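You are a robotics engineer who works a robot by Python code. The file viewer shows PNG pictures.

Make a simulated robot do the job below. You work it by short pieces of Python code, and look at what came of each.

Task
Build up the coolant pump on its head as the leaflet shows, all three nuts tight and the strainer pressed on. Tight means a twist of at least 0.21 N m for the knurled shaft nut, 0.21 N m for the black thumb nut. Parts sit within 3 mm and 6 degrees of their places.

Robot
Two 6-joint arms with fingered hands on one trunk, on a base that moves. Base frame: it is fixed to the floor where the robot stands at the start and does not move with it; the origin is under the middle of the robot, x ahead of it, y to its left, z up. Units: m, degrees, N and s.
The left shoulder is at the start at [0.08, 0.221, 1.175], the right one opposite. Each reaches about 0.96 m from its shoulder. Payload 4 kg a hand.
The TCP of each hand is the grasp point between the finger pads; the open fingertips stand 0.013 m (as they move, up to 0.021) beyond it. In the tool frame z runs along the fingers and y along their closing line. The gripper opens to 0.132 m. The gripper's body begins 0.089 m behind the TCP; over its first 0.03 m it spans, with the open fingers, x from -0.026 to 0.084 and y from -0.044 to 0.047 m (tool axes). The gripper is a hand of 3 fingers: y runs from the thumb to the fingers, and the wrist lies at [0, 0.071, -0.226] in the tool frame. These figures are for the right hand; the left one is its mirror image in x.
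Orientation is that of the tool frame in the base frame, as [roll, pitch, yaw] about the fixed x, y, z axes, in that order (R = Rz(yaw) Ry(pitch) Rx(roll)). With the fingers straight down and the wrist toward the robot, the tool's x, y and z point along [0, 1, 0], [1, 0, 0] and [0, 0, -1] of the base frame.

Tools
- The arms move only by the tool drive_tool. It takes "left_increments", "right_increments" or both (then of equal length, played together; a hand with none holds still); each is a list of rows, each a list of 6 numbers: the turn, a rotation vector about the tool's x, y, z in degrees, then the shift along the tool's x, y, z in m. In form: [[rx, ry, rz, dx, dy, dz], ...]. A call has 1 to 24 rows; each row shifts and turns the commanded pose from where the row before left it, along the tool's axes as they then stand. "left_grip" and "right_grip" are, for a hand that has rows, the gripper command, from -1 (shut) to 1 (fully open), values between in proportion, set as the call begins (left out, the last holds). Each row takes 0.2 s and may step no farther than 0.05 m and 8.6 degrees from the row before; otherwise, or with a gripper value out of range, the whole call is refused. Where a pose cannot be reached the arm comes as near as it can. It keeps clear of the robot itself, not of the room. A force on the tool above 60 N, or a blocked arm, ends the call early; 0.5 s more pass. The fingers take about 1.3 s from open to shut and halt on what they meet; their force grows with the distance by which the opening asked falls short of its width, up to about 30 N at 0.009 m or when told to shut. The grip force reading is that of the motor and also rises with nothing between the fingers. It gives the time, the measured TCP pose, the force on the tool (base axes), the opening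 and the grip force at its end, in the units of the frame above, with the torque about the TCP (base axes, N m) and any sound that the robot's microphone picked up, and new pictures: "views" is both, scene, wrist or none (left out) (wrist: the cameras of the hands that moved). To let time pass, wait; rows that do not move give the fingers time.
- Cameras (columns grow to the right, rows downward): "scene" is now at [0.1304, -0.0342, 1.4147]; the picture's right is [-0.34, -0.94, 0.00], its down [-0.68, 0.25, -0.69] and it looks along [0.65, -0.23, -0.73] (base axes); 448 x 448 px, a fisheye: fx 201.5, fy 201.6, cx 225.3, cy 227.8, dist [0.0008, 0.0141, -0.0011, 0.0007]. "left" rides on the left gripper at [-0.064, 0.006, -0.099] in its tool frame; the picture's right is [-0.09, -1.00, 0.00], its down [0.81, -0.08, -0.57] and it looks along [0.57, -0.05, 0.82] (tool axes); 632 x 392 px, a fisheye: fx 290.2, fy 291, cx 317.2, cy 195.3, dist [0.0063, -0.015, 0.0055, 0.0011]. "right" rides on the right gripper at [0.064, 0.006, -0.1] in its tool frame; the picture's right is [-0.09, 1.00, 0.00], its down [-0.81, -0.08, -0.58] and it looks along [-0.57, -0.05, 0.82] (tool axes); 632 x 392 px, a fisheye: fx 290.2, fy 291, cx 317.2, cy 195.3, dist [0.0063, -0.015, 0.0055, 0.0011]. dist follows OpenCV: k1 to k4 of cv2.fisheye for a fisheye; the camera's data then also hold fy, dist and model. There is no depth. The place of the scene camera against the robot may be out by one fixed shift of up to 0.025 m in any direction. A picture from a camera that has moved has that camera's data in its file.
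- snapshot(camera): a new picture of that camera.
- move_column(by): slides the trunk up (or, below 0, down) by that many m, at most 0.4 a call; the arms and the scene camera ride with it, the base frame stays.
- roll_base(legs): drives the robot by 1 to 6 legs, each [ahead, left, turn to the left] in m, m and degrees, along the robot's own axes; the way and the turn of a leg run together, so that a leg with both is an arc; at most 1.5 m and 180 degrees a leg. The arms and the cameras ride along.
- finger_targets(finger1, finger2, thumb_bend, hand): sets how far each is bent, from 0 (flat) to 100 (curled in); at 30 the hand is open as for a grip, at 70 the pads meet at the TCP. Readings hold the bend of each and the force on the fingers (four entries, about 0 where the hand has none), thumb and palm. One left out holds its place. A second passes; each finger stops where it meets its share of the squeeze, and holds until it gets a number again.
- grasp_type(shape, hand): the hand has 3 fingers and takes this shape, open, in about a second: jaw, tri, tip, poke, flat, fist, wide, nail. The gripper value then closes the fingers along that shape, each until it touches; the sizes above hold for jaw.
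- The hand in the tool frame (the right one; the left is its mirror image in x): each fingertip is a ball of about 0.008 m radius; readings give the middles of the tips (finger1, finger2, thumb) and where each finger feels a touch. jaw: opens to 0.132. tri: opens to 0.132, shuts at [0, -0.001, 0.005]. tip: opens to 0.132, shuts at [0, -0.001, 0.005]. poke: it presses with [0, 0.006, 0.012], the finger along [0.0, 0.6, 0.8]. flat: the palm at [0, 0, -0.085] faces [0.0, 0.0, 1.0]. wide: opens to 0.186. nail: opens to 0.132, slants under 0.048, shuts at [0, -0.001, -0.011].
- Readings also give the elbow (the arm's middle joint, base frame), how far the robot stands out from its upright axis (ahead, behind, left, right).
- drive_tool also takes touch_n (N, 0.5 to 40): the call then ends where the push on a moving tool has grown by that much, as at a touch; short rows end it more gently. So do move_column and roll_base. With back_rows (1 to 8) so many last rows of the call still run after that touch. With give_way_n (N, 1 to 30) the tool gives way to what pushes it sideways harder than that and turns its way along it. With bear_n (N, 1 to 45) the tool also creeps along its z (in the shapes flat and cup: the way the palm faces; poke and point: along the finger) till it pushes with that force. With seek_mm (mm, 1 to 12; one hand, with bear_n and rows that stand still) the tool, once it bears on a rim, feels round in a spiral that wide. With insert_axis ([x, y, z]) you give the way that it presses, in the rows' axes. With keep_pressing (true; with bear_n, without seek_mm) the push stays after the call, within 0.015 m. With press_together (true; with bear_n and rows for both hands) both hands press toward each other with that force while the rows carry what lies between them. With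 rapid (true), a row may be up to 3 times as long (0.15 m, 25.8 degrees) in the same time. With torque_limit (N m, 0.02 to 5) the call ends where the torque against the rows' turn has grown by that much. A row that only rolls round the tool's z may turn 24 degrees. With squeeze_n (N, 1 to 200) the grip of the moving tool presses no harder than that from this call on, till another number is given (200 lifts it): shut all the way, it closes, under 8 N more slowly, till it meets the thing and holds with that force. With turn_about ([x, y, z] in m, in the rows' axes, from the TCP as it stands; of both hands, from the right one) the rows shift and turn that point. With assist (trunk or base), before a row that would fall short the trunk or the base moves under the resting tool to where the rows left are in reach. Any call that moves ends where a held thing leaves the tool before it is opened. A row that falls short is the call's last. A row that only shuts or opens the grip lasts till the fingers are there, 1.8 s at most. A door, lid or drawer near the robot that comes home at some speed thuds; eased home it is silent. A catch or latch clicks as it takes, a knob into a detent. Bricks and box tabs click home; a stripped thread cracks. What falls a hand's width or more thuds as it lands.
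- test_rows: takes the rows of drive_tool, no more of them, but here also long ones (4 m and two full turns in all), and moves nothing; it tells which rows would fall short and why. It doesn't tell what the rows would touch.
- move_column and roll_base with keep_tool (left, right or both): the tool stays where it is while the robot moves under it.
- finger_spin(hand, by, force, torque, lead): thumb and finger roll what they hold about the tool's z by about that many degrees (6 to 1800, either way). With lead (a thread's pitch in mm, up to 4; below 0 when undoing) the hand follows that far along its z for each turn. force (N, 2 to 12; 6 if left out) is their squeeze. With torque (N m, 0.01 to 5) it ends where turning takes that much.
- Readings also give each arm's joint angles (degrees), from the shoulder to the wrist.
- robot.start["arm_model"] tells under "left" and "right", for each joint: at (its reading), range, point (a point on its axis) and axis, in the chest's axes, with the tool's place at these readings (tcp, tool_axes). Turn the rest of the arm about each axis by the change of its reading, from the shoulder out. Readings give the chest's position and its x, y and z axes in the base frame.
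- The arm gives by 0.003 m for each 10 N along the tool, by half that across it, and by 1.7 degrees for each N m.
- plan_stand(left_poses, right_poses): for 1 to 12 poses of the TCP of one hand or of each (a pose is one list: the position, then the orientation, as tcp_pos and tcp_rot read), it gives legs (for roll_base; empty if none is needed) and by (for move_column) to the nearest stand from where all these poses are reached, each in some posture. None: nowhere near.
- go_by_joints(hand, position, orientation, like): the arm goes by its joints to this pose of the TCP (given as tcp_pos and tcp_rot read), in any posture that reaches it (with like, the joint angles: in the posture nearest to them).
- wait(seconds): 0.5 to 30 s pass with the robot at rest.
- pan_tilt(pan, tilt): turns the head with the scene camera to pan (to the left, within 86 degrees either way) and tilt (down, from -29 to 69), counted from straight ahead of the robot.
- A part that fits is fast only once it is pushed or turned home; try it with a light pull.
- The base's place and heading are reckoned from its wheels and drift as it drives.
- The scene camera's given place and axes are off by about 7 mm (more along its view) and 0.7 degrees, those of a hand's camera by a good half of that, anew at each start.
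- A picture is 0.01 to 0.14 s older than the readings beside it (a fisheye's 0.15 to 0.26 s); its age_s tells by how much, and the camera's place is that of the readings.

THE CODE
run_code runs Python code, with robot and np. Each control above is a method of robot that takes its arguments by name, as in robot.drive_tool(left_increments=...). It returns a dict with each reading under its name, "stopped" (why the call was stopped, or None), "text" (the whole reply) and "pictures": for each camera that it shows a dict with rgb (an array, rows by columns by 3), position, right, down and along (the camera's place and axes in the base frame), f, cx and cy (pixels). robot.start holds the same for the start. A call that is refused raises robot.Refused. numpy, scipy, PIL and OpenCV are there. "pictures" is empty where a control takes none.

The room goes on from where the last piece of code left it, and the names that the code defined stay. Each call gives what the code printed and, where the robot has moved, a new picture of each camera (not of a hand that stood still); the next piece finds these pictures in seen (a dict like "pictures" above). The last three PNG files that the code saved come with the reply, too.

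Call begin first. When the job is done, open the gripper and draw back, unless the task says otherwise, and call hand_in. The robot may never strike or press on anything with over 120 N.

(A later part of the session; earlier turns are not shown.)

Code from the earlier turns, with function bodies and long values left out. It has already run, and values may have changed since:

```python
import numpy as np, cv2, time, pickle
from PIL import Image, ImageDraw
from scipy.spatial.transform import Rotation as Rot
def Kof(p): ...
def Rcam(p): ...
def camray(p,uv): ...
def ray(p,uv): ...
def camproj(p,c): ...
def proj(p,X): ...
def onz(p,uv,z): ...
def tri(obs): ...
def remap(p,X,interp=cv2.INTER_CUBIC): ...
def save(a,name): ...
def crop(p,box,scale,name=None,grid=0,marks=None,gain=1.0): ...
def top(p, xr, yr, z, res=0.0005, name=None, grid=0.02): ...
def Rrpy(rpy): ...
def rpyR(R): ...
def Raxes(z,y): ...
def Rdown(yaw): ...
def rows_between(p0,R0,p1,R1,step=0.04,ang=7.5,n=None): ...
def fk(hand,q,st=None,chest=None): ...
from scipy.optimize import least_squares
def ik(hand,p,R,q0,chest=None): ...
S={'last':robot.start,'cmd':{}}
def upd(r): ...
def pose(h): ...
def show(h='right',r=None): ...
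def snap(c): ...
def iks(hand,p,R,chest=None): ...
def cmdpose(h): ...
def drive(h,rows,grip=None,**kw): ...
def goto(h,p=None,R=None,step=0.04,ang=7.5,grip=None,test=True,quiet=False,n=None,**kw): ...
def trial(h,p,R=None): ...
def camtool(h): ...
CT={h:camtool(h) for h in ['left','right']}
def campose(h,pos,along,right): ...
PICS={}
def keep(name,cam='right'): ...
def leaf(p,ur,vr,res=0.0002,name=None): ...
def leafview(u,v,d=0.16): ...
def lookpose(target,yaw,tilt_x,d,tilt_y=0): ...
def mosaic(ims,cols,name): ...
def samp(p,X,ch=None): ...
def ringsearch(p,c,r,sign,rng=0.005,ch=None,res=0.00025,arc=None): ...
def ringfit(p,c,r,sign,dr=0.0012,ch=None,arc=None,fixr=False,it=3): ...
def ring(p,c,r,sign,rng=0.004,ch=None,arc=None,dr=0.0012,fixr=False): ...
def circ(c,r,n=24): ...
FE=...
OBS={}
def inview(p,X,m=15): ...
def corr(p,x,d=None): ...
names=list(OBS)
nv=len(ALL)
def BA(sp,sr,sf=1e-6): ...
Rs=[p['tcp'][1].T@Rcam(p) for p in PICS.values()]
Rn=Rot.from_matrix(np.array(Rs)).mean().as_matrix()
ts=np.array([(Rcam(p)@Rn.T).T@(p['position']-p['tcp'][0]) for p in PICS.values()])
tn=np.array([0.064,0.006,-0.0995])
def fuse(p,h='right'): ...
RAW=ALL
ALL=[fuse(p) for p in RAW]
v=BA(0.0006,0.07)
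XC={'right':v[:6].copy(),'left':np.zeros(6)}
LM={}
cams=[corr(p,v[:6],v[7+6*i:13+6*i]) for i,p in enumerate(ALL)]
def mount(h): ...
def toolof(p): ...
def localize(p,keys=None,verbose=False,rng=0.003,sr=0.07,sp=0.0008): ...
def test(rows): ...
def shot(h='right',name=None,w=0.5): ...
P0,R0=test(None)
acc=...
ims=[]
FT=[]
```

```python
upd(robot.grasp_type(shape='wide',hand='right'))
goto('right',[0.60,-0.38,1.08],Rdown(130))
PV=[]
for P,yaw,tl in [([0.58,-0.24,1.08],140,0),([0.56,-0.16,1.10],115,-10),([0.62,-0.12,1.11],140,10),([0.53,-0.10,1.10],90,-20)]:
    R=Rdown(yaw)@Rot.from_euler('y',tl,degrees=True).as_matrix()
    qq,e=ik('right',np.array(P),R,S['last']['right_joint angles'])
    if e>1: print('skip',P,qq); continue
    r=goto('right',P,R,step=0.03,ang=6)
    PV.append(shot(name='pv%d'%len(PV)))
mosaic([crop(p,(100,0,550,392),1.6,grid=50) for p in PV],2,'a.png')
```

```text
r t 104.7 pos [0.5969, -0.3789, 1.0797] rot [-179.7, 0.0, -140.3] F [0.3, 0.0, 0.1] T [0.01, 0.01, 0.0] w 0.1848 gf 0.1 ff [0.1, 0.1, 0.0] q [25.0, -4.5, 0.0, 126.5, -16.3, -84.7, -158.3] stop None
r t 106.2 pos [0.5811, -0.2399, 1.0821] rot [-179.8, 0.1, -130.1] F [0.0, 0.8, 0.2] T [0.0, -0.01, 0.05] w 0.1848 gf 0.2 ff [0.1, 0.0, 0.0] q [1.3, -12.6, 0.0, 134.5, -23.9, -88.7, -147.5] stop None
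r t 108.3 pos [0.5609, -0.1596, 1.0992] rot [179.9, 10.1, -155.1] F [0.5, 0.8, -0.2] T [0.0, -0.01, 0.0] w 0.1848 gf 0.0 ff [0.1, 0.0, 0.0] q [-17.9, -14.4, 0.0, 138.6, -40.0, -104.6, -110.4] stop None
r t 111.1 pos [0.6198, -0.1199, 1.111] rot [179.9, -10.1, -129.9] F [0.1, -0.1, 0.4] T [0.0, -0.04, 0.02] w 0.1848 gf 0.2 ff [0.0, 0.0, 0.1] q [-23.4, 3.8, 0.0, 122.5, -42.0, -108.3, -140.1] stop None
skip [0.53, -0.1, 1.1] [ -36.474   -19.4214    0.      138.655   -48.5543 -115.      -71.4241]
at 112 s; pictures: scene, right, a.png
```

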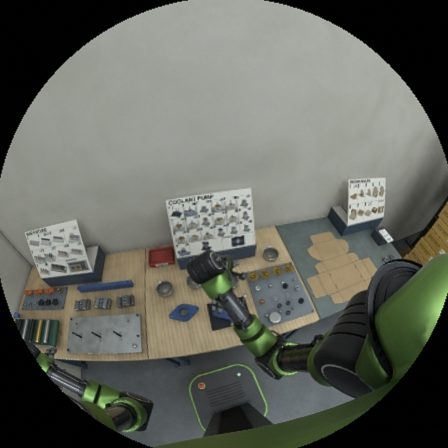

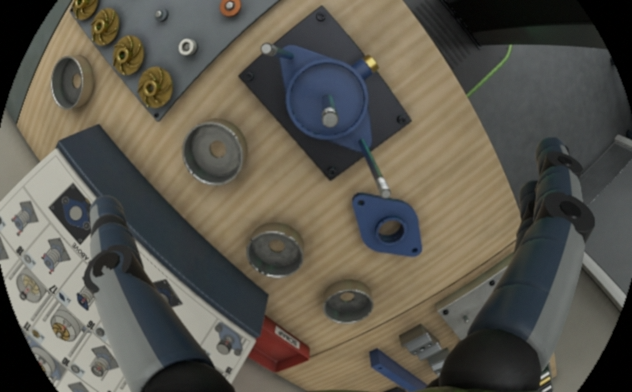

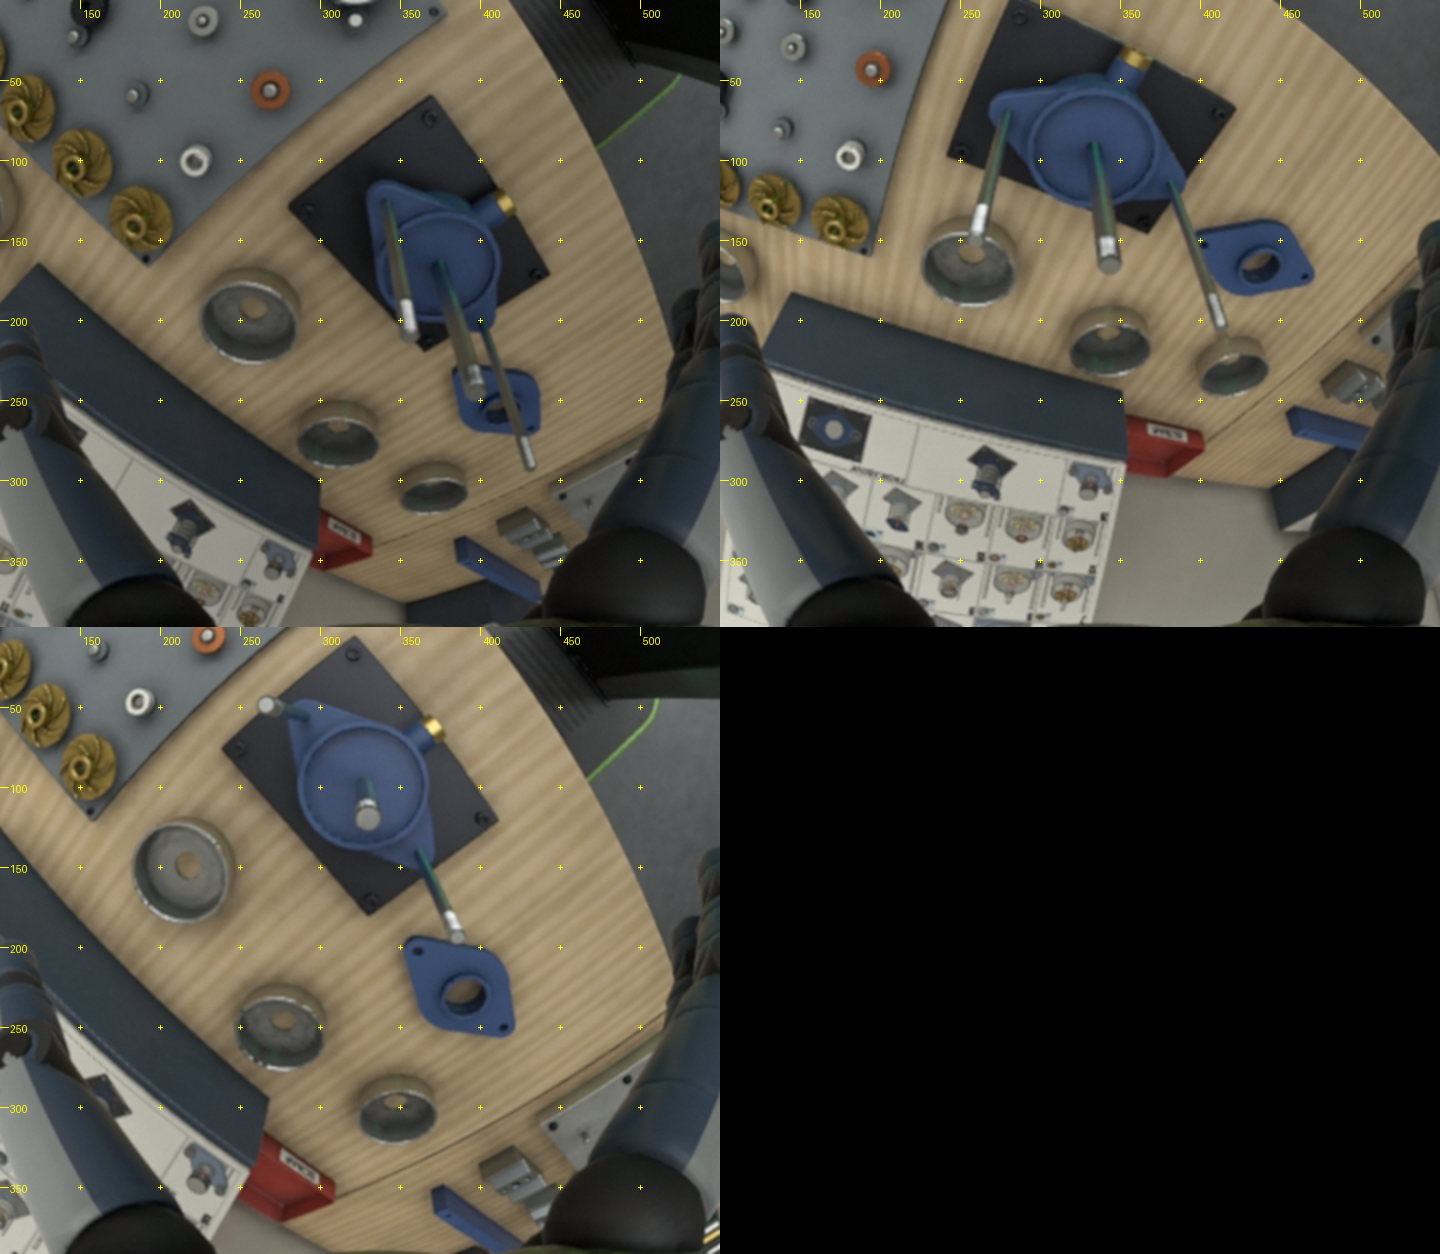

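```python
PVl=[localize(p,verbose=True) for p in PV]
def uvm(k,X,Y):
    ox=(k%2)*720; oy=(k//2)*627
    return (100+(X-ox)/1.6-0.5+0.3,(Y-oy)/1.6-0.5+0.3)
D3={'shaft':[(476,392),(1110,263),(368,818)],'rodR':[(410,336),(975,240),(266,704)],'rodL':[(530,466),(1221,326),(457,937)],
'shaft0':[(439,264),(1094,146),(364,785)],'rodR0':[(387,201),(1008,113),(303,715)],'rodL0':[(484,331),(1172,182),(419,851)],
'cupA':[(254,307),(970,243),(189,865)],'cupB':[(338,418),(1107,332),(282,1021)],'cupC':[(432,476),(1227,353),(396,1101)],
'c1':[(431,95),None,(355,635)],'c2':[(288,205),(947,155),(221,748)],'c3':[(550,273),(1237,108),(498,821)],'c4':[(424,351),(1147,234),(368,916)],
'ch1':[None,(1203,245),(418,951)],'ch2':[None,(1305,275),(503,1027)]}
PT={}
for k,l in D3.items():
    X,e=tri([(PVl[i],uvm(i,*a)) for i,a in enumerate(l) if a]); PT[k]=X; print(k,X,np.abs(e).max())
mosaic([crop(p,tuple(int(a) for a in np.r_[proj(p,PT[k])-20,proj(p,PT[k])+20]),10) for k in ['shaft','rodR','rodL'] for p in PVl],3,'a.png')
```

```text
loc 7 shift [-0.51 -2.59 -0.41] [-0.01  0.03 -0.03] med 0.050135524183502866
loc 8 shift [-0.8  -4.15 -0.62] [ 0.    0.07 -0.04] med 0.08413016753715397
loc 3 shift [-0.81 -3.12 -0.14] [-0.03  0.04 -0.02] med 0.065470077398885
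shaft [ 0.6097 -0.1245  1.0152] 0.6
rodR [ 0.6029 -0.188   1.0323] 0.4
rodL [ 0.6168 -0.0606  1.0294] 0.2
shaft0 [ 0.6088 -0.1245  0.8862] 0.3
rodR0 [ 0.6023 -0.1886  0.8909] 1.1
rodL0 [ 0.6123 -0.0661  0.9034] 3.7
cupA [ 0.767  -0.1834  0.8322] 3.5
cupB [ 0.8363 -0.0122  0.8245] 2.3
cupC [0.828  0.1535 0.8269] 1.2
c1 [ 0.5318 -0.2114  0.847 ] 0.4
c2 [ 0.6679 -0.2249  0.8463] 0.7
c3 [ 0.5511 -0.0235  0.8448] 0.4
c4 [ 0.6873 -0.0396  0.8475] 0.3
ch1 [0.6781 0.0143 0.8508] 0.0
ch2 [0.6739 0.1471 0.8434] 0.4
at 112 s; pictures: a.png
```

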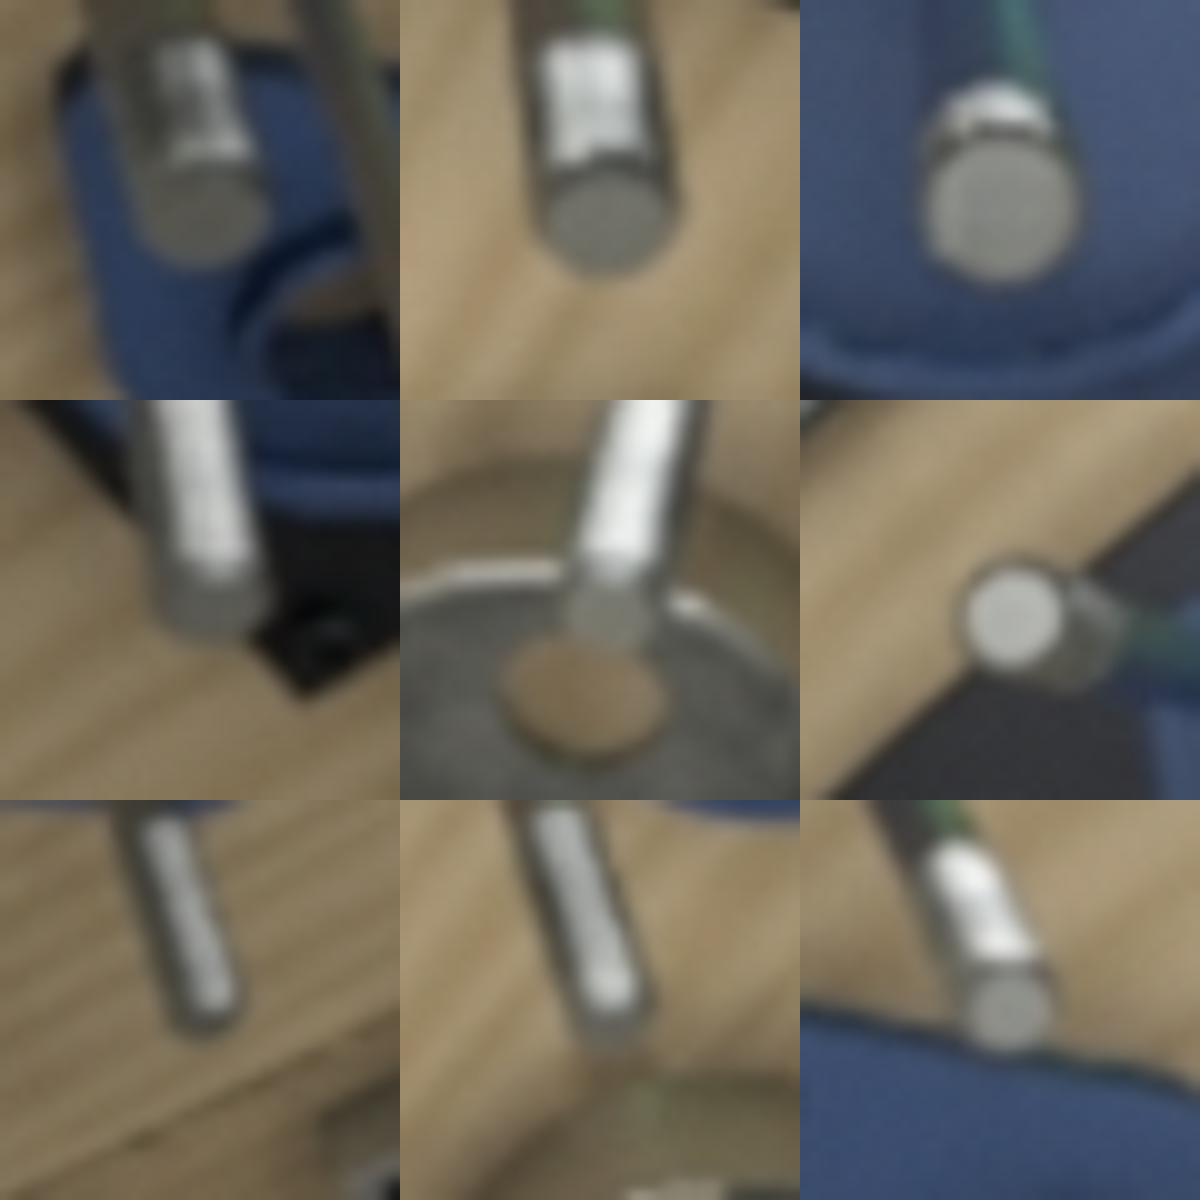

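```python
for P,yaw,tl in [([0.72,-0.05,1.10],125,-20),([0.74,0.04,1.02],120,-20),([0.76,-0.26,1.08],135,-25),([0.72,-0.42,0.99],125,-10),([0.66,-0.33,0.95],100,-15)]:
    R=Rdown(yaw)@Rot.from_euler('y',tl,degrees=True).as_matrix()
    qq,e=ik('right',np.array(P),R,S['last']['right_joint angles'])
    if e>1: print('skip',P,qq); continue
    if P[1]==-0.26: goto('right',[0.74,0.03,1.11],step=0.03)
    if P[1]==0.04: goto('right',[0.74,0.04,1.10],step=0.03); continue
    if P[1]==-0.33: P=[0.66,-0.38,0.96]
    r=goto('right',P,R,step=0.03,ang=6)
    PV.append(shot(name='pv%d'%len(PV)))
    if P[1]==-0.05:
        goto('right',[0.70,0.06,1.10],Rdown(115)@Rot.from_euler('y',-15,degrees=True).as_matrix(),step=0.03); PV.append(shot(name='pv%d'%len(PV)))
mosaic([p['rgb'] for p in PV[3:]],2,'a.png')
top(PV[4],(0.6,0.92),(-0.08,0.24),0.845,0.0004,'b.png',0.02)
```

```text
r t 113.6 pos [0.7198, -0.0488, 1.1] rot [-180.0, 20.0, -144.9] F [-0.7, -0.1, 0.4] T [0.01, 0.01, 0.0] w 0.1848 gf 0.0 ff [0.1, 0.0, 0.0] q [-23.1, 6.1, 0.0, 116.0, -35.2, -93.2, -105.6] stop None
r t 115.4 pos [0.7012, 0.0594, 1.0998] rot [-179.8, 15.4, -155.2] F [0.2, -0.7, 0.0] T [0.02, 0.01, 0.0] w 0.1848 gf 0.1 ff [0.0, 0.0, 0.0] q [-38.7, 16.3, 0.0, 103.0, -45.6, -109.1, -89.5] stop None
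r t 116.9 pos [0.739, 0.0399, 1.0997] rot [180.0, 15.1, -155.3] F [0.3, 0.5, 0.0] T [-0.03, 0.06, -0.03] w 0.1848 gf 0.0 ff [0.1, 0.1, 0.0] q [-33.9, 19.0, 0.0, 99.1, -43.8, -105.5, -92.0] stop None
r t 117.7 pos [0.741, 0.0297, 1.1102] rot [180.0, 15.2, -155.3] F [0.4, -0.3, -0.4] T [-0.02, 0.02, -0.02] w 0.1848 gf 0.0 ff [0.1, 0.0, 0.1] q [-32.8, 19.0, 0.0, 101.0, -43.8, -106.1, -94.0] stop None
r t 120.9 pos [0.7609, -0.2583, 1.0818] rot [-180.0, 25.0, -135.2] F [-0.2, 0.2, 1.0] T [0.04, -0.02, -0.01] w 0.1848 gf 0.1 ff [0.0, 0.0, 0.0] q [13.0, 5.2, 0.0, 112.3, -4.3, -71.5, -138.5] stop None
r t 123.4 pos [0.7225, -0.4218, 0.9894] rot [180.0, 9.9, -144.5] F [-0.2, -0.4, 0.4] T [0.01, 0.0, 0.01] w 0.1848 gf 0.0 ff [0.1, 0.0, 0.0] q [27.3, 8.5, 0.0, 95.3, -11.5, -64.3, -147.4] stop None
r t 125.5 pos [0.6603, -0.379, 0.9605] rot [-179.6, 15.1, -170.2] F [-0.2, -0.6, -0.4] T [0.04, -0.02, 0.01] w 0.1848 gf 0.0 ff [0.0, 0.0, 0.0] q [21.7, -4.4, 0.0, 104.2, -29.0, -68.2, -112.2] stop None
at 126 s; pictures: scene, right, a.png, b.png
```

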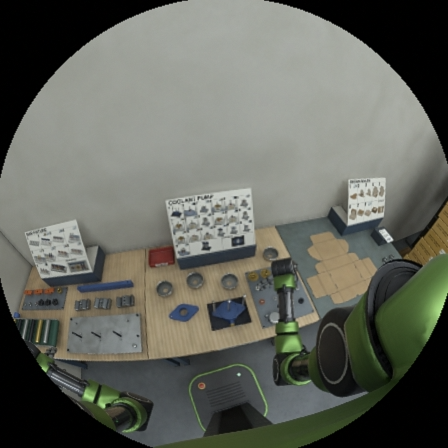

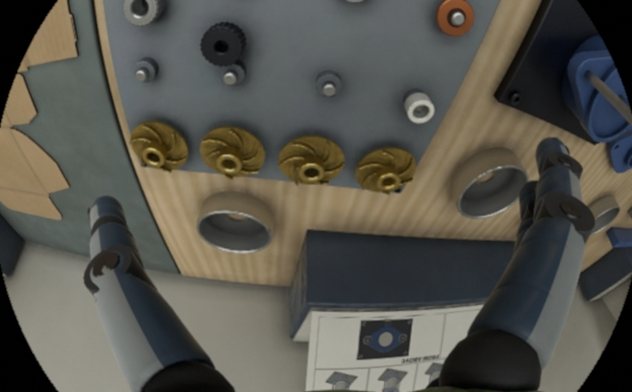

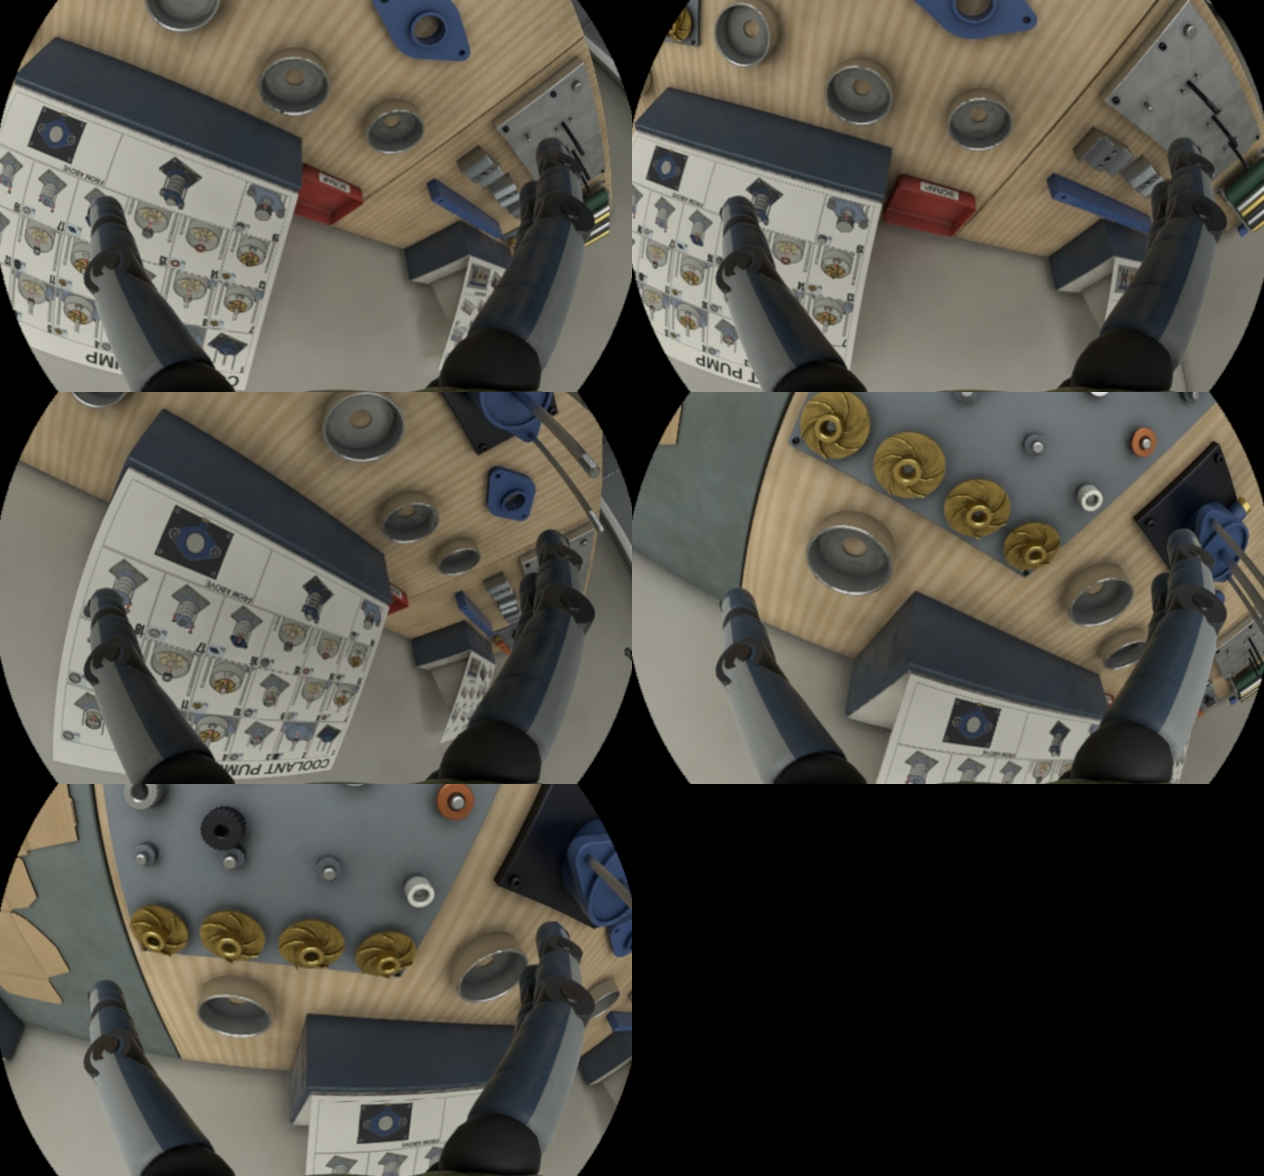

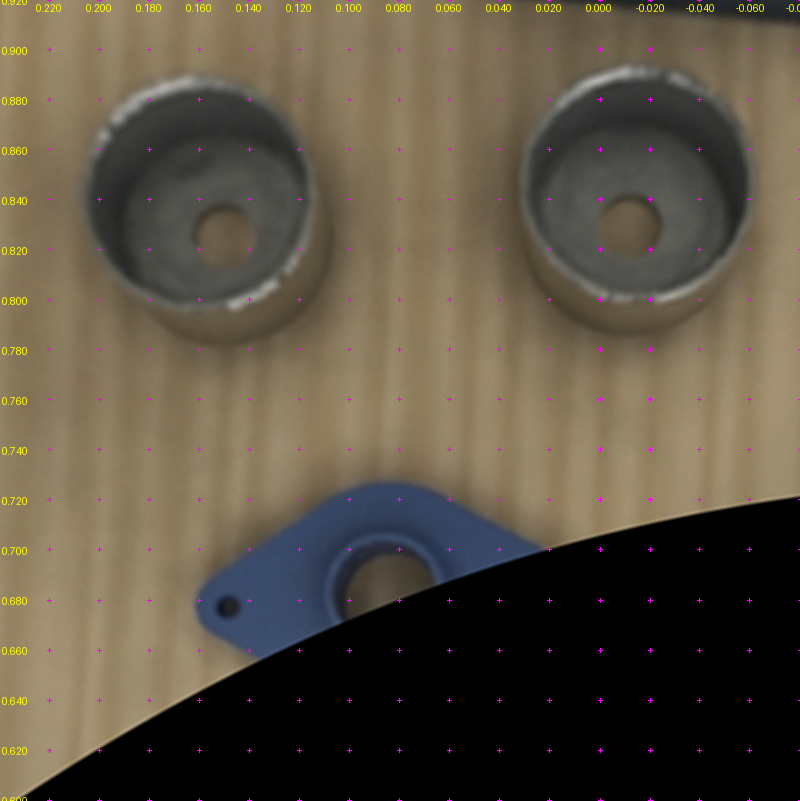

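```python
print(onz(PV[6],(222,155.5),0.84))
cD=onz(PV[6],(222,155.5),0.84)
LM.update({'shaft':(PT['shaft'],0.0050,0,None),'rodR':(PT['rodR'],0.0033,0,None),'rodL':(PT['rodL'],0.0033,0,None),
'cupA':(np.array([0.764,-0.184,0.84]),0.0125,-1,(1,0,-1)),'cupB':(np.array([0.831,-0.012,0.84]),0.0125,-1,(1,0,-1)),'cupC':(np.array([0.827,0.151,0.84]),0.0125,-1,(1,0,-1)),'cupD':(cD,0.0125,-1,(1,0,-1)),
'ch1':(PT['ch1'],0.0047,1,None),'ch2':(np.array([0.673,0.145,0.85]),0.0047,1,None),'head':(np.array([0.609,-0.1245,0.890]),0.042,0,None)})
def detect(p,keys,rng=0.004,qmin=0.7,dr=0.0008):
    o={}
    for k in keys:
        X,r0,sg,ch=LM[k][:4]
        if not inview(p,X,12): continue
        d=X-p['position']
        if -d[2]/np.linalg.norm(d)<0.55: continue
        if k.startswith('cup') and -d[2]/np.linalg.norm(d)<0.8: continue
        c,rr,q=ring(p,X,r0,sg,rng,ch)
        if q>qmin and abs(rr-r0)<dr: o[k]=proj(p,c)
    return o
def GBA(pics,dets,x0,sp=0.0006,sr=0.07,fixmount=False):
    nm=[k for k in LM if sum(k in d for d in dets)>=2]; nv=len(pics)
    idx=[[nm.index(k) for k in d if k in nm] for d in dets]; U=[np.array([d[k] for k in d if k in nm]).reshape(-1,2) for d in dets]
    def f(v):
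        x=v[:6]; D=v[6:6+6*nv].reshape(nv,6); X=v[6+6*nv:].reshape(-1,3)
        res=[((proj(corr(pics[i],x,D[i]),X[idx[i]])-U[i])/0.15).ravel() for i in range(nv)]
        f.res=res; e=np.concatenate(res); e=e/(1+(e/2)**2)**0.35
        return np.r_[e,(D[:,:3]/sp).ravel(),(D[:,3:]/np.radians(sr)).ravel(),x[:3]/0.003,x[3:6]/np.radians(0.4),(X-X0).ravel()/0.02]
    X0=np.array([LM[k][0] for k in nm])
    r=least_squares(f,np.r_[x0,np.zeros(6*nv),X0.ravel()],x_scale=0.001,max_nfev=25); f(r.x); v=r.x
    print('med',np.median(np.abs(np.concatenate(f.res)))*0.15,'x',v[:3]*1000,np.degrees(v[3:6]),'sd',np.sqrt(np.diag(np.linalg.inv(r.jac.T@r.jac))[:3])*1000)
    D=v[6:6+6*nv].reshape(nv,6); print(np.c_[D[:,:3]*1000,np.degrees(D[:,3:]),[len(i) for i in idx]].round(2))
    return v[:6],D,dict(zip(nm,v[6+6*nv:].reshape(-1,3)))
BP=ALL+[fuse(p['raw']) for p in PV]
t0=time.time()
dets=[detect(corr(p,XC['right']),list(LM),0.005) for p in BP]
print([list(d) for d in dets[8:]])
x,D,XX=GBA(BP,dets,XC['right'])
for k in XX: print(k,XX[k],((XX[k]-LM[k][0])*1000).round(1),sum(k in d for d in dets))
print(time.time()-t0)
```

```text
[ 0.8578 -0.4577  0.84  ]
[['cu', 'bush', 'p4', 'p5', 'i2', 'i3', 'i4', 'cupA'], ['w1', 'cu', 'bush', 'i1', 'i2', 'i3', 'i4', 'head'], ['bush', 'i2', 'i3', 'shaft', 'rodR', 'ch1', 'ch2', 'head'], ['cupB', 'ch2'], ['ch2'], [], ['cu', 'bush', 'p4', 'i1', 'i2', 'i3', 'i4'], ['bush', 'tn2', 'p4', 'p5', 'p6', 'i2']]
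med 0.043560809675142316 x [-1.2492  2.545  -1.0029] [-0.193  -0.1536  0.007 ] sd [0.5154 0.4601 0.5698]
[[-0.21  0.   -0.5   0.02  0.02 -0.08 18.  ]
 [-0.23 -0.04 -0.18 -0.01 -0.02 -0.01 20.  ]
 [ 0.48  0.   -0.56 -0.03 -0.02  0.04 15.  ]
 [-0.33  0.82 -0.    0.03  0.03  0.04 19.  ]
 [-0.24  0.19 -0.08 -0.02 -0.01  0.   15.  ]
 [ 0.44 -0.51 -0.23 -0.02 -0.    0.01 20.  ]
 [ 0.01  0.24  0.57  0.    0.01 -0.04 18.  ]
 [ 1.43 -0.13  1.04  0.04 -0.05  0.04 17.  ]
 [ 0.04  0.12  0.46 -0.   -0.02  0.01  7.  ]
 [ 0.35 -0.71 -0.08 -0.04 -0.02 -0.01  8.  ]
 [-0.02  0.41  0.25 -0.01 -0.01  0.01  5.  ]
 [ 0.21  0.31  0.26  0.04 -0.02 -0.01  1.  ]
 [-0.28 -0.05 -0.06 -0.01  0.02  0.01  1.  ]
 [ 0.   -0.    0.    0.    0.   -0.    0.  ]
 [-1.31 -0.28  0.27 -0.02  0.04  0.05  7.  ]
 [-0.34 -0.4  -1.16  0.03  0.05 -0.06  6.  ]]
w1 [ 0.5999 -0.3624  0.8581] [0.  0.5 1.1] 9
w2 [ 0.5927 -0.4317  0.8588] [-0.1 -0.4  1.3] 8
cu [ 0.6072 -0.2928  0.8574] [0.1 1.2 1.3] 11
nut [ 0.6074 -0.4963  0.864 ] [ 0.1 -1.1  1.6] 6
bush [ 0.6814 -0.3006  0.8668] [1.1 1.2 1.1] 13
str [ 0.506  -0.3124  0.8771] [-1.1  1.1  1.3] 7
tn1 [ 0.5343 -0.4805  0.864 ] [-0.8 -0.9  1.4] 7
tn2 [ 0.6418 -0.4428  0.8626] [ 0.7 -0.6  0.4] 8
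p1 [ 0.5324 -0.2854  0.8623] [-0.7  1.4  1.2] 8
p2 [ 0.5251 -0.3548  0.862 ] [-0.9  0.6  1.2] 8
p3 [ 0.5181 -0.424   0.8624] [-1.  -0.2  1.4] 7
p4 [ 0.6742 -0.3702  0.8614] [0.9 0.3 1.4] 10
p5 [ 0.6668 -0.4396  0.8616] [ 0.7 -0.5  1.6] 9
p6 [ 0.6594 -0.5088  0.8619] [ 0.7 -1.4  1.2] 8
s1 [ 0.5556 -0.3655  0.8585] [-0.5  0.4  1.2] 8
s2 [ 0.5523 -0.4131  0.859 ] [-0.6 -0.1  1.4] 7
s3 [ 0.5057 -0.3892  0.8596] [-1.1  0.2  1.3] 7
i1 [ 0.7561 -0.3084  0.8704] [0.7 0.6 2.7] 4
i2 [ 0.7488 -0.3779  0.8704] [1.9 0.2 1.2] 10
i3 [ 0.7414 -0.4474  0.8707] [ 1.7 -0.5  1.5] 10
i4 [ 0.7341 -0.5166  0.8709] [ 1.9 -1.5  1.4] 7
ch2 [0.6736 0.1465 0.8511] [0.6 1.5 1.1] 3
head [ 0.6098 -0.1222  0.8952] [0.8 2.3 5.2] 2
28.46241593360901
at 126 s; pictures: none, as the robot has not moved
```

```python
XC['right']=x.copy()
cams=[corr(p,x,D[i]) for i,p in enumerate(BP)]
for k in XX:
    rr=np.median([ringfit(cams[i],XX[k],LM[k][1],LM[k][2],0.0012,LM[k][3])[1] for i in range(len(BP)) if k in dets[i]])
    LM[k]=(XX[k],rr,LM[k][2],LM[k][3]); print(k,round(rr,5),end='; ')
def toolcam(p,h='right'):
    q=dict(p); t,R=mount(h); q['position']=t; q['right'],q['down'],q['along']=R.T; return q
def sideview(p,x0,name=None,res=0.0004):
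    q=toolcam(p); ys=np.arange(-0.11,0.11,res); zs=np.arange(-0.11,0.03,res)
    X=np.stack([np.full((len(zs),len(ys)),x0)]+list(np.meshgrid(ys,zs)),-1)
    im=Image.fromarray((255*(remap(q,X)/255.)**0.7).astype(np.uint8)); d=ImageDraw.Draw(im)
    for y in np.arange(-0.1,0.11,0.02):
        d.text(((y+0.11)/res,0),'%d'%round(y*1000),fill=(255,255,0))
        for z in np.arange(-0.1,0.03,0.02):
            a,b=(y+0.11)/res,(z+0.11)/res; d.ellipse([a-1,b-1,a+1,b+1],fill=(255,0,255))
    for z in np.arange(-0.1,0.03,0.02): d.text((0,(z+0.11)/res),'%d'%round(z*1000),fill=(255,255,0))
    return np.array(im)
mosaic([sideview(FT[i][2],x0) for i in [0,1,2,11] for x0 in [0,0.012]],2,'a.png')
```

```text
w1 0.01057; w2 0.01053; cu 0.01388; nut 0.00659; bush 0.00614; str 0.02658; tn1 0.00468; tn2 0.00466; p1 0.00395; p2 0.0022; p3 0.00223; p4 0.00441; p5 0.00433; p6 0.00431; s1 0.00698; s2 0.00696; s3 0.00691; i1 0.00575; i2 0.00602; i3 0.006; i4 0.0059; ch2 0.00417; head 0.04186;
at 126 s; pictures: a.png
```

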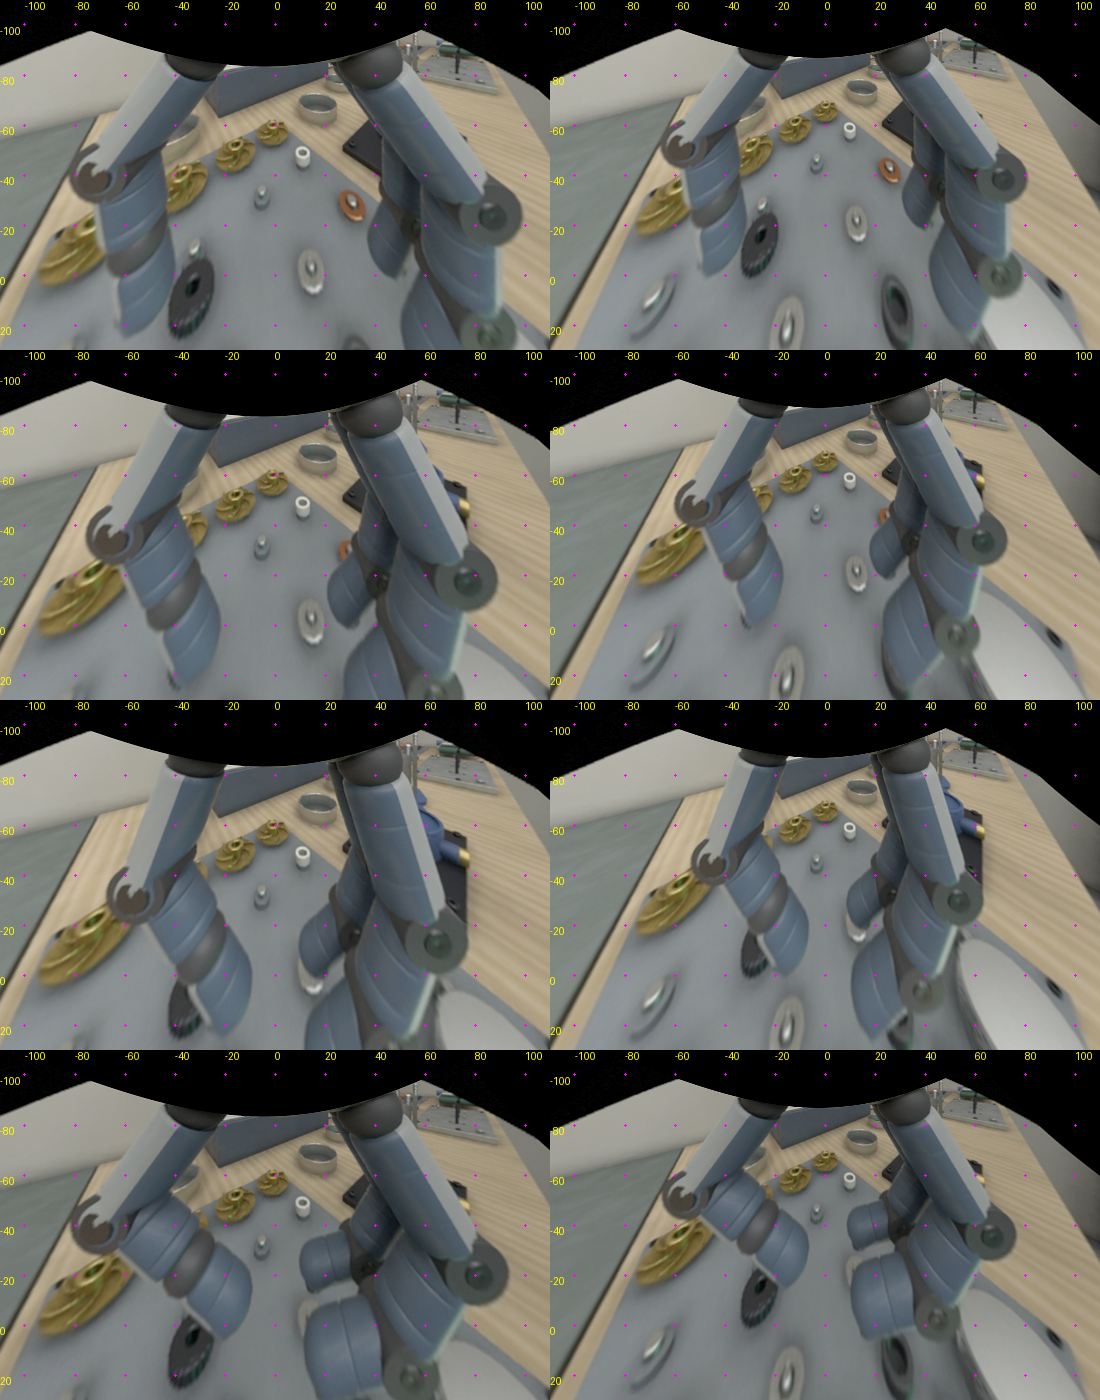

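```python
CT['left']=(np.array([-0.064,0.006,-0.0995]),CT['left'][1])
tgt=np.array([0.61,-0.124,1.0])
for cp in [(0.60,0.12,1.05),(0.66,0.12,1.05),(0.52,0.10,1.05)]:
    al=tgt-np.array(cp)
    for sgn in [1,-1]:
        P,R=campose('left',cp,al,sgn*np.cross(al,[0,0,1]))
        print(cp,sgn,P,R[:,2],[q.round(0).tolist() for q in iks('left',P,R)])
show('left')
```

```text
(0.6, 0.12, 1.05) 1 [0.6047 0.0032 1.0308] [ 0.0375 -0.916   0.3994] []
(0.6, 0.12, 1.05) -1 [0.6048 0.0051 1.0217] [ 0.0281 -0.6854 -0.7276] [[-18.0, -15.0, 0.0, 114.0, 26.0, -46.0, -157.0], [-18.0, -15.0, 0.0, 114.0, -154.0, 46.0, 23.0]]
(0.66, 0.12, 1.05) 1 [0.6364 0.0054 1.0313] [-0.1837 -0.8966  0.403 ] []
(0.66, 0.12, 1.05) -1 [0.637  0.0072 1.0221] [-0.1383 -0.6748 -0.725 ] [[-12.0, -5.0, 0.0, 105.0, -138.0, 58.0, 2.0]]
(0.52, 0.1, 1.05) 1 [ 0.5635 -0.0085  1.0305] [ 0.3421 -0.8515  0.3974] [[-8.0, -2.0, 0.0, 61.0, 96.0, -108.0, -48.0], [-8.0, -2.0, 0.0, 61.0, -84.0, 108.0, 132.0]]
(0.52, 0.1, 1.05) -1 [ 0.5629 -0.0066  1.0214] [ 0.2551 -0.635  -0.7292] [[-37.0, -24.0, 0.0, 121.0, -22.0, -42.0, -102.0], [-37.0, -24.0, 0.0, 121.0, 158.0, 42.0, 78.0]]
l t 126.0 pos [0.4405, 0.6268, 1.0907] rot [159.3, -20.1, 94.1] F [-0.3, -0.6, 0.1] T [-0.01, 0.01, 0.0] w 0.132 gf 0.1 ff [0.0, 0.1, 0.0] q [58.9, -0.5, 0.0, 123.7, -30.1, -114.8, -66.7] stop None
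at 126 s; pictures: none, as the robot has not moved
```

```python
cp=np.array([0.52,0.12,1.05]); al=tgt-cp
PL,RL=campose('left',cp,al,-np.cross(al,[0,0,1]))
r=trial('left',PL+[0,0.03,0.04],RL)
if 'every row' in r['text']:
    upd(robot.grasp_type(shape='wide',hand='left'))
    goto('left',PL+[0,0.03,0.04],RL,step=0.035,ang=6)
    goto('left',PL,RL,step=0.02)
    L0=shot('left','L0')
    crop(L0['rgb'][::-1,::-1].copy(),(100,40,540,392),3,'a.png')
```

```text
left hand would fall short: row 2, 3, 4, 5, 6, 7, 8 (row 2: the arm would meet the robot's body; short by 0.023 m and 6.0 degrees; another posture of the arm reaches the last pose; with assist the robot looks for a place from which the rows are in reach)
left fingertips at the last pose, as now bent (base frame): [[0.488, 0.026, 1.047], [0.492, 0.009, 1.064], [0.632, 0.06, 1.066]]
at 126 s; pictures: scene
```

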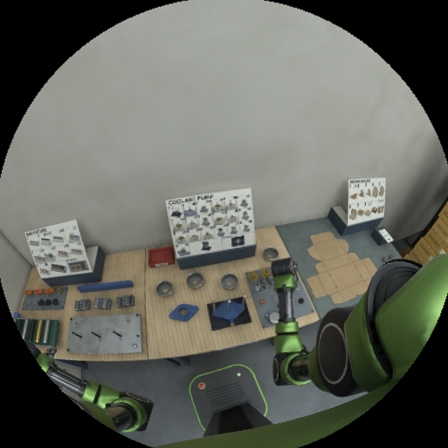

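```python
cp=np.array([0.55,0.125,1.05]); al=tgt-cp
PL,RL=campose('left',cp,al,-np.cross(al,[0,0,1]))
Pm=PL+[0.03,0.12,0.06]
qs=iks('left',Pm,RL); print(qs, iks('left',PL,RL))
try:
    r=upd(robot.go_by_joints(hand='left',position=Pm.tolist(),orientation=rpyR(RL).tolist(),like=[float(a) for a in qs[0]])); show('left')
    trial('left',PL,RL)
except robot.Refused as e: print(e)
```

```text
[array([   5.0319,  -19.6224,    0.    ,  128.3037,   33.7303,  -59.1764, -164.3421]), array([   5.0417,  -19.6382,    0.    ,  128.3307, -146.2758,   59.1791,   15.6636])] [array([ -24.6332,  -22.4919,    0.    ,  120.2691,    5.5766,  -38.8029, -133.0002])]
l t 129.3 pos [0.6081, 0.1325, 1.0824] rot [-175.0, -43.7, -83.7] F [0.3, -0.1, 0.0] T [0.0, 0.02, -0.01] w 0.132 gf 0.1 ff [0.1, 0.0, 0.0] q [4.8, -19.9, 0.0, 128.6, 33.5, -59.0, -164.1] stop None
every row is in reach
left fingertips at the last pose, as now bent (base frame): [[0.503, 0.006, 1.006], [0.505, -0.011, 1.023], [0.651, 0.023, 1.025]]
at 129 s; pictures: scene, left
```

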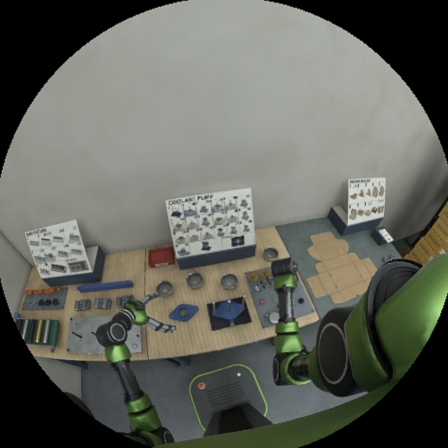

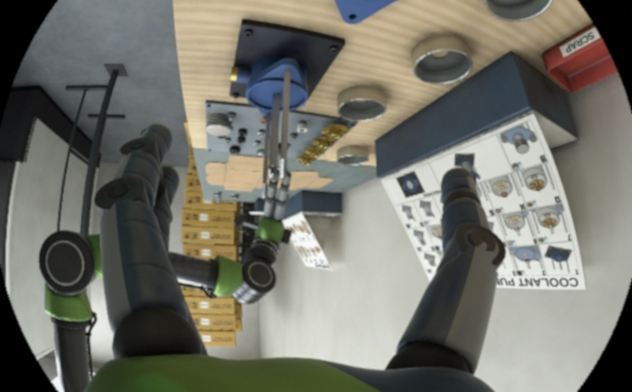

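```python
upd(robot.grasp_type(shape='wide',hand='left'))
goto('left',PL,RL,step=0.025)
upd(robot.grasp_type(shape='jaw',hand='right'))
p,R=pose('right'); goto('right',[0.62,-0.36,1.08],Rdown(128),grip=-0.3)
goto('right',[0.61,-0.123,1.06],Rdown(128),step=0.03)
L0=shot('left','L0'); R0_=shot('right','R0')
def up(p,box,sc,name=None,**kw):
    a=crop(p,box,sc,**kw)[::-1,::-1]
    if name: save(a,name)
    return a
up(L0,(150,60,490,392),3.5,'a.png')
crop(R0_,(200,60,440,300),4,'b.png',marks=proj(R0_,[PT['shaft'],PT['rodL'],PT['rodR']]))
```

```text
l t 132.0 pos [0.5773, 0.0147, 1.024] rot [-175.0, -43.4, -83.7] F [0.6, -0.5, -0.2] T [0.02, -0.01, -0.03] w 0.1835 gf 0.1 ff [0.0, 0.0, 0.1] q [-24.9, -22.8, 0.0, 120.8, 5.0, -38.9, -132.4] stop None
r t 134.5 pos [0.62, -0.3617, 1.0802] rot [179.7, 0.2, -141.8] F [0.0, 0.7, 0.1] T [0.02, 0.01, -0.01] w 0.0488 gf 2.8 ff [0.0, 0.0, 0.1] q [20.5, -2.0, 0.0, 123.9, -19.4, -86.7, -153.4] stop None
r t 136.8 pos [0.6107, -0.1204, 1.0607] rot [-179.8, -0.1, -141.9] F [-0.4, 0.4, 0.7] T [0.01, -0.01, -0.05] w 0.0451 gf 0.1 ff [0.1, 0.0, 0.1] q [-22.0, -4.0, 0.0, 122.4, -39.5, -102.2, -120.1] stop None
at 138 s; pictures: scene, right, left, a.png, b.png
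```

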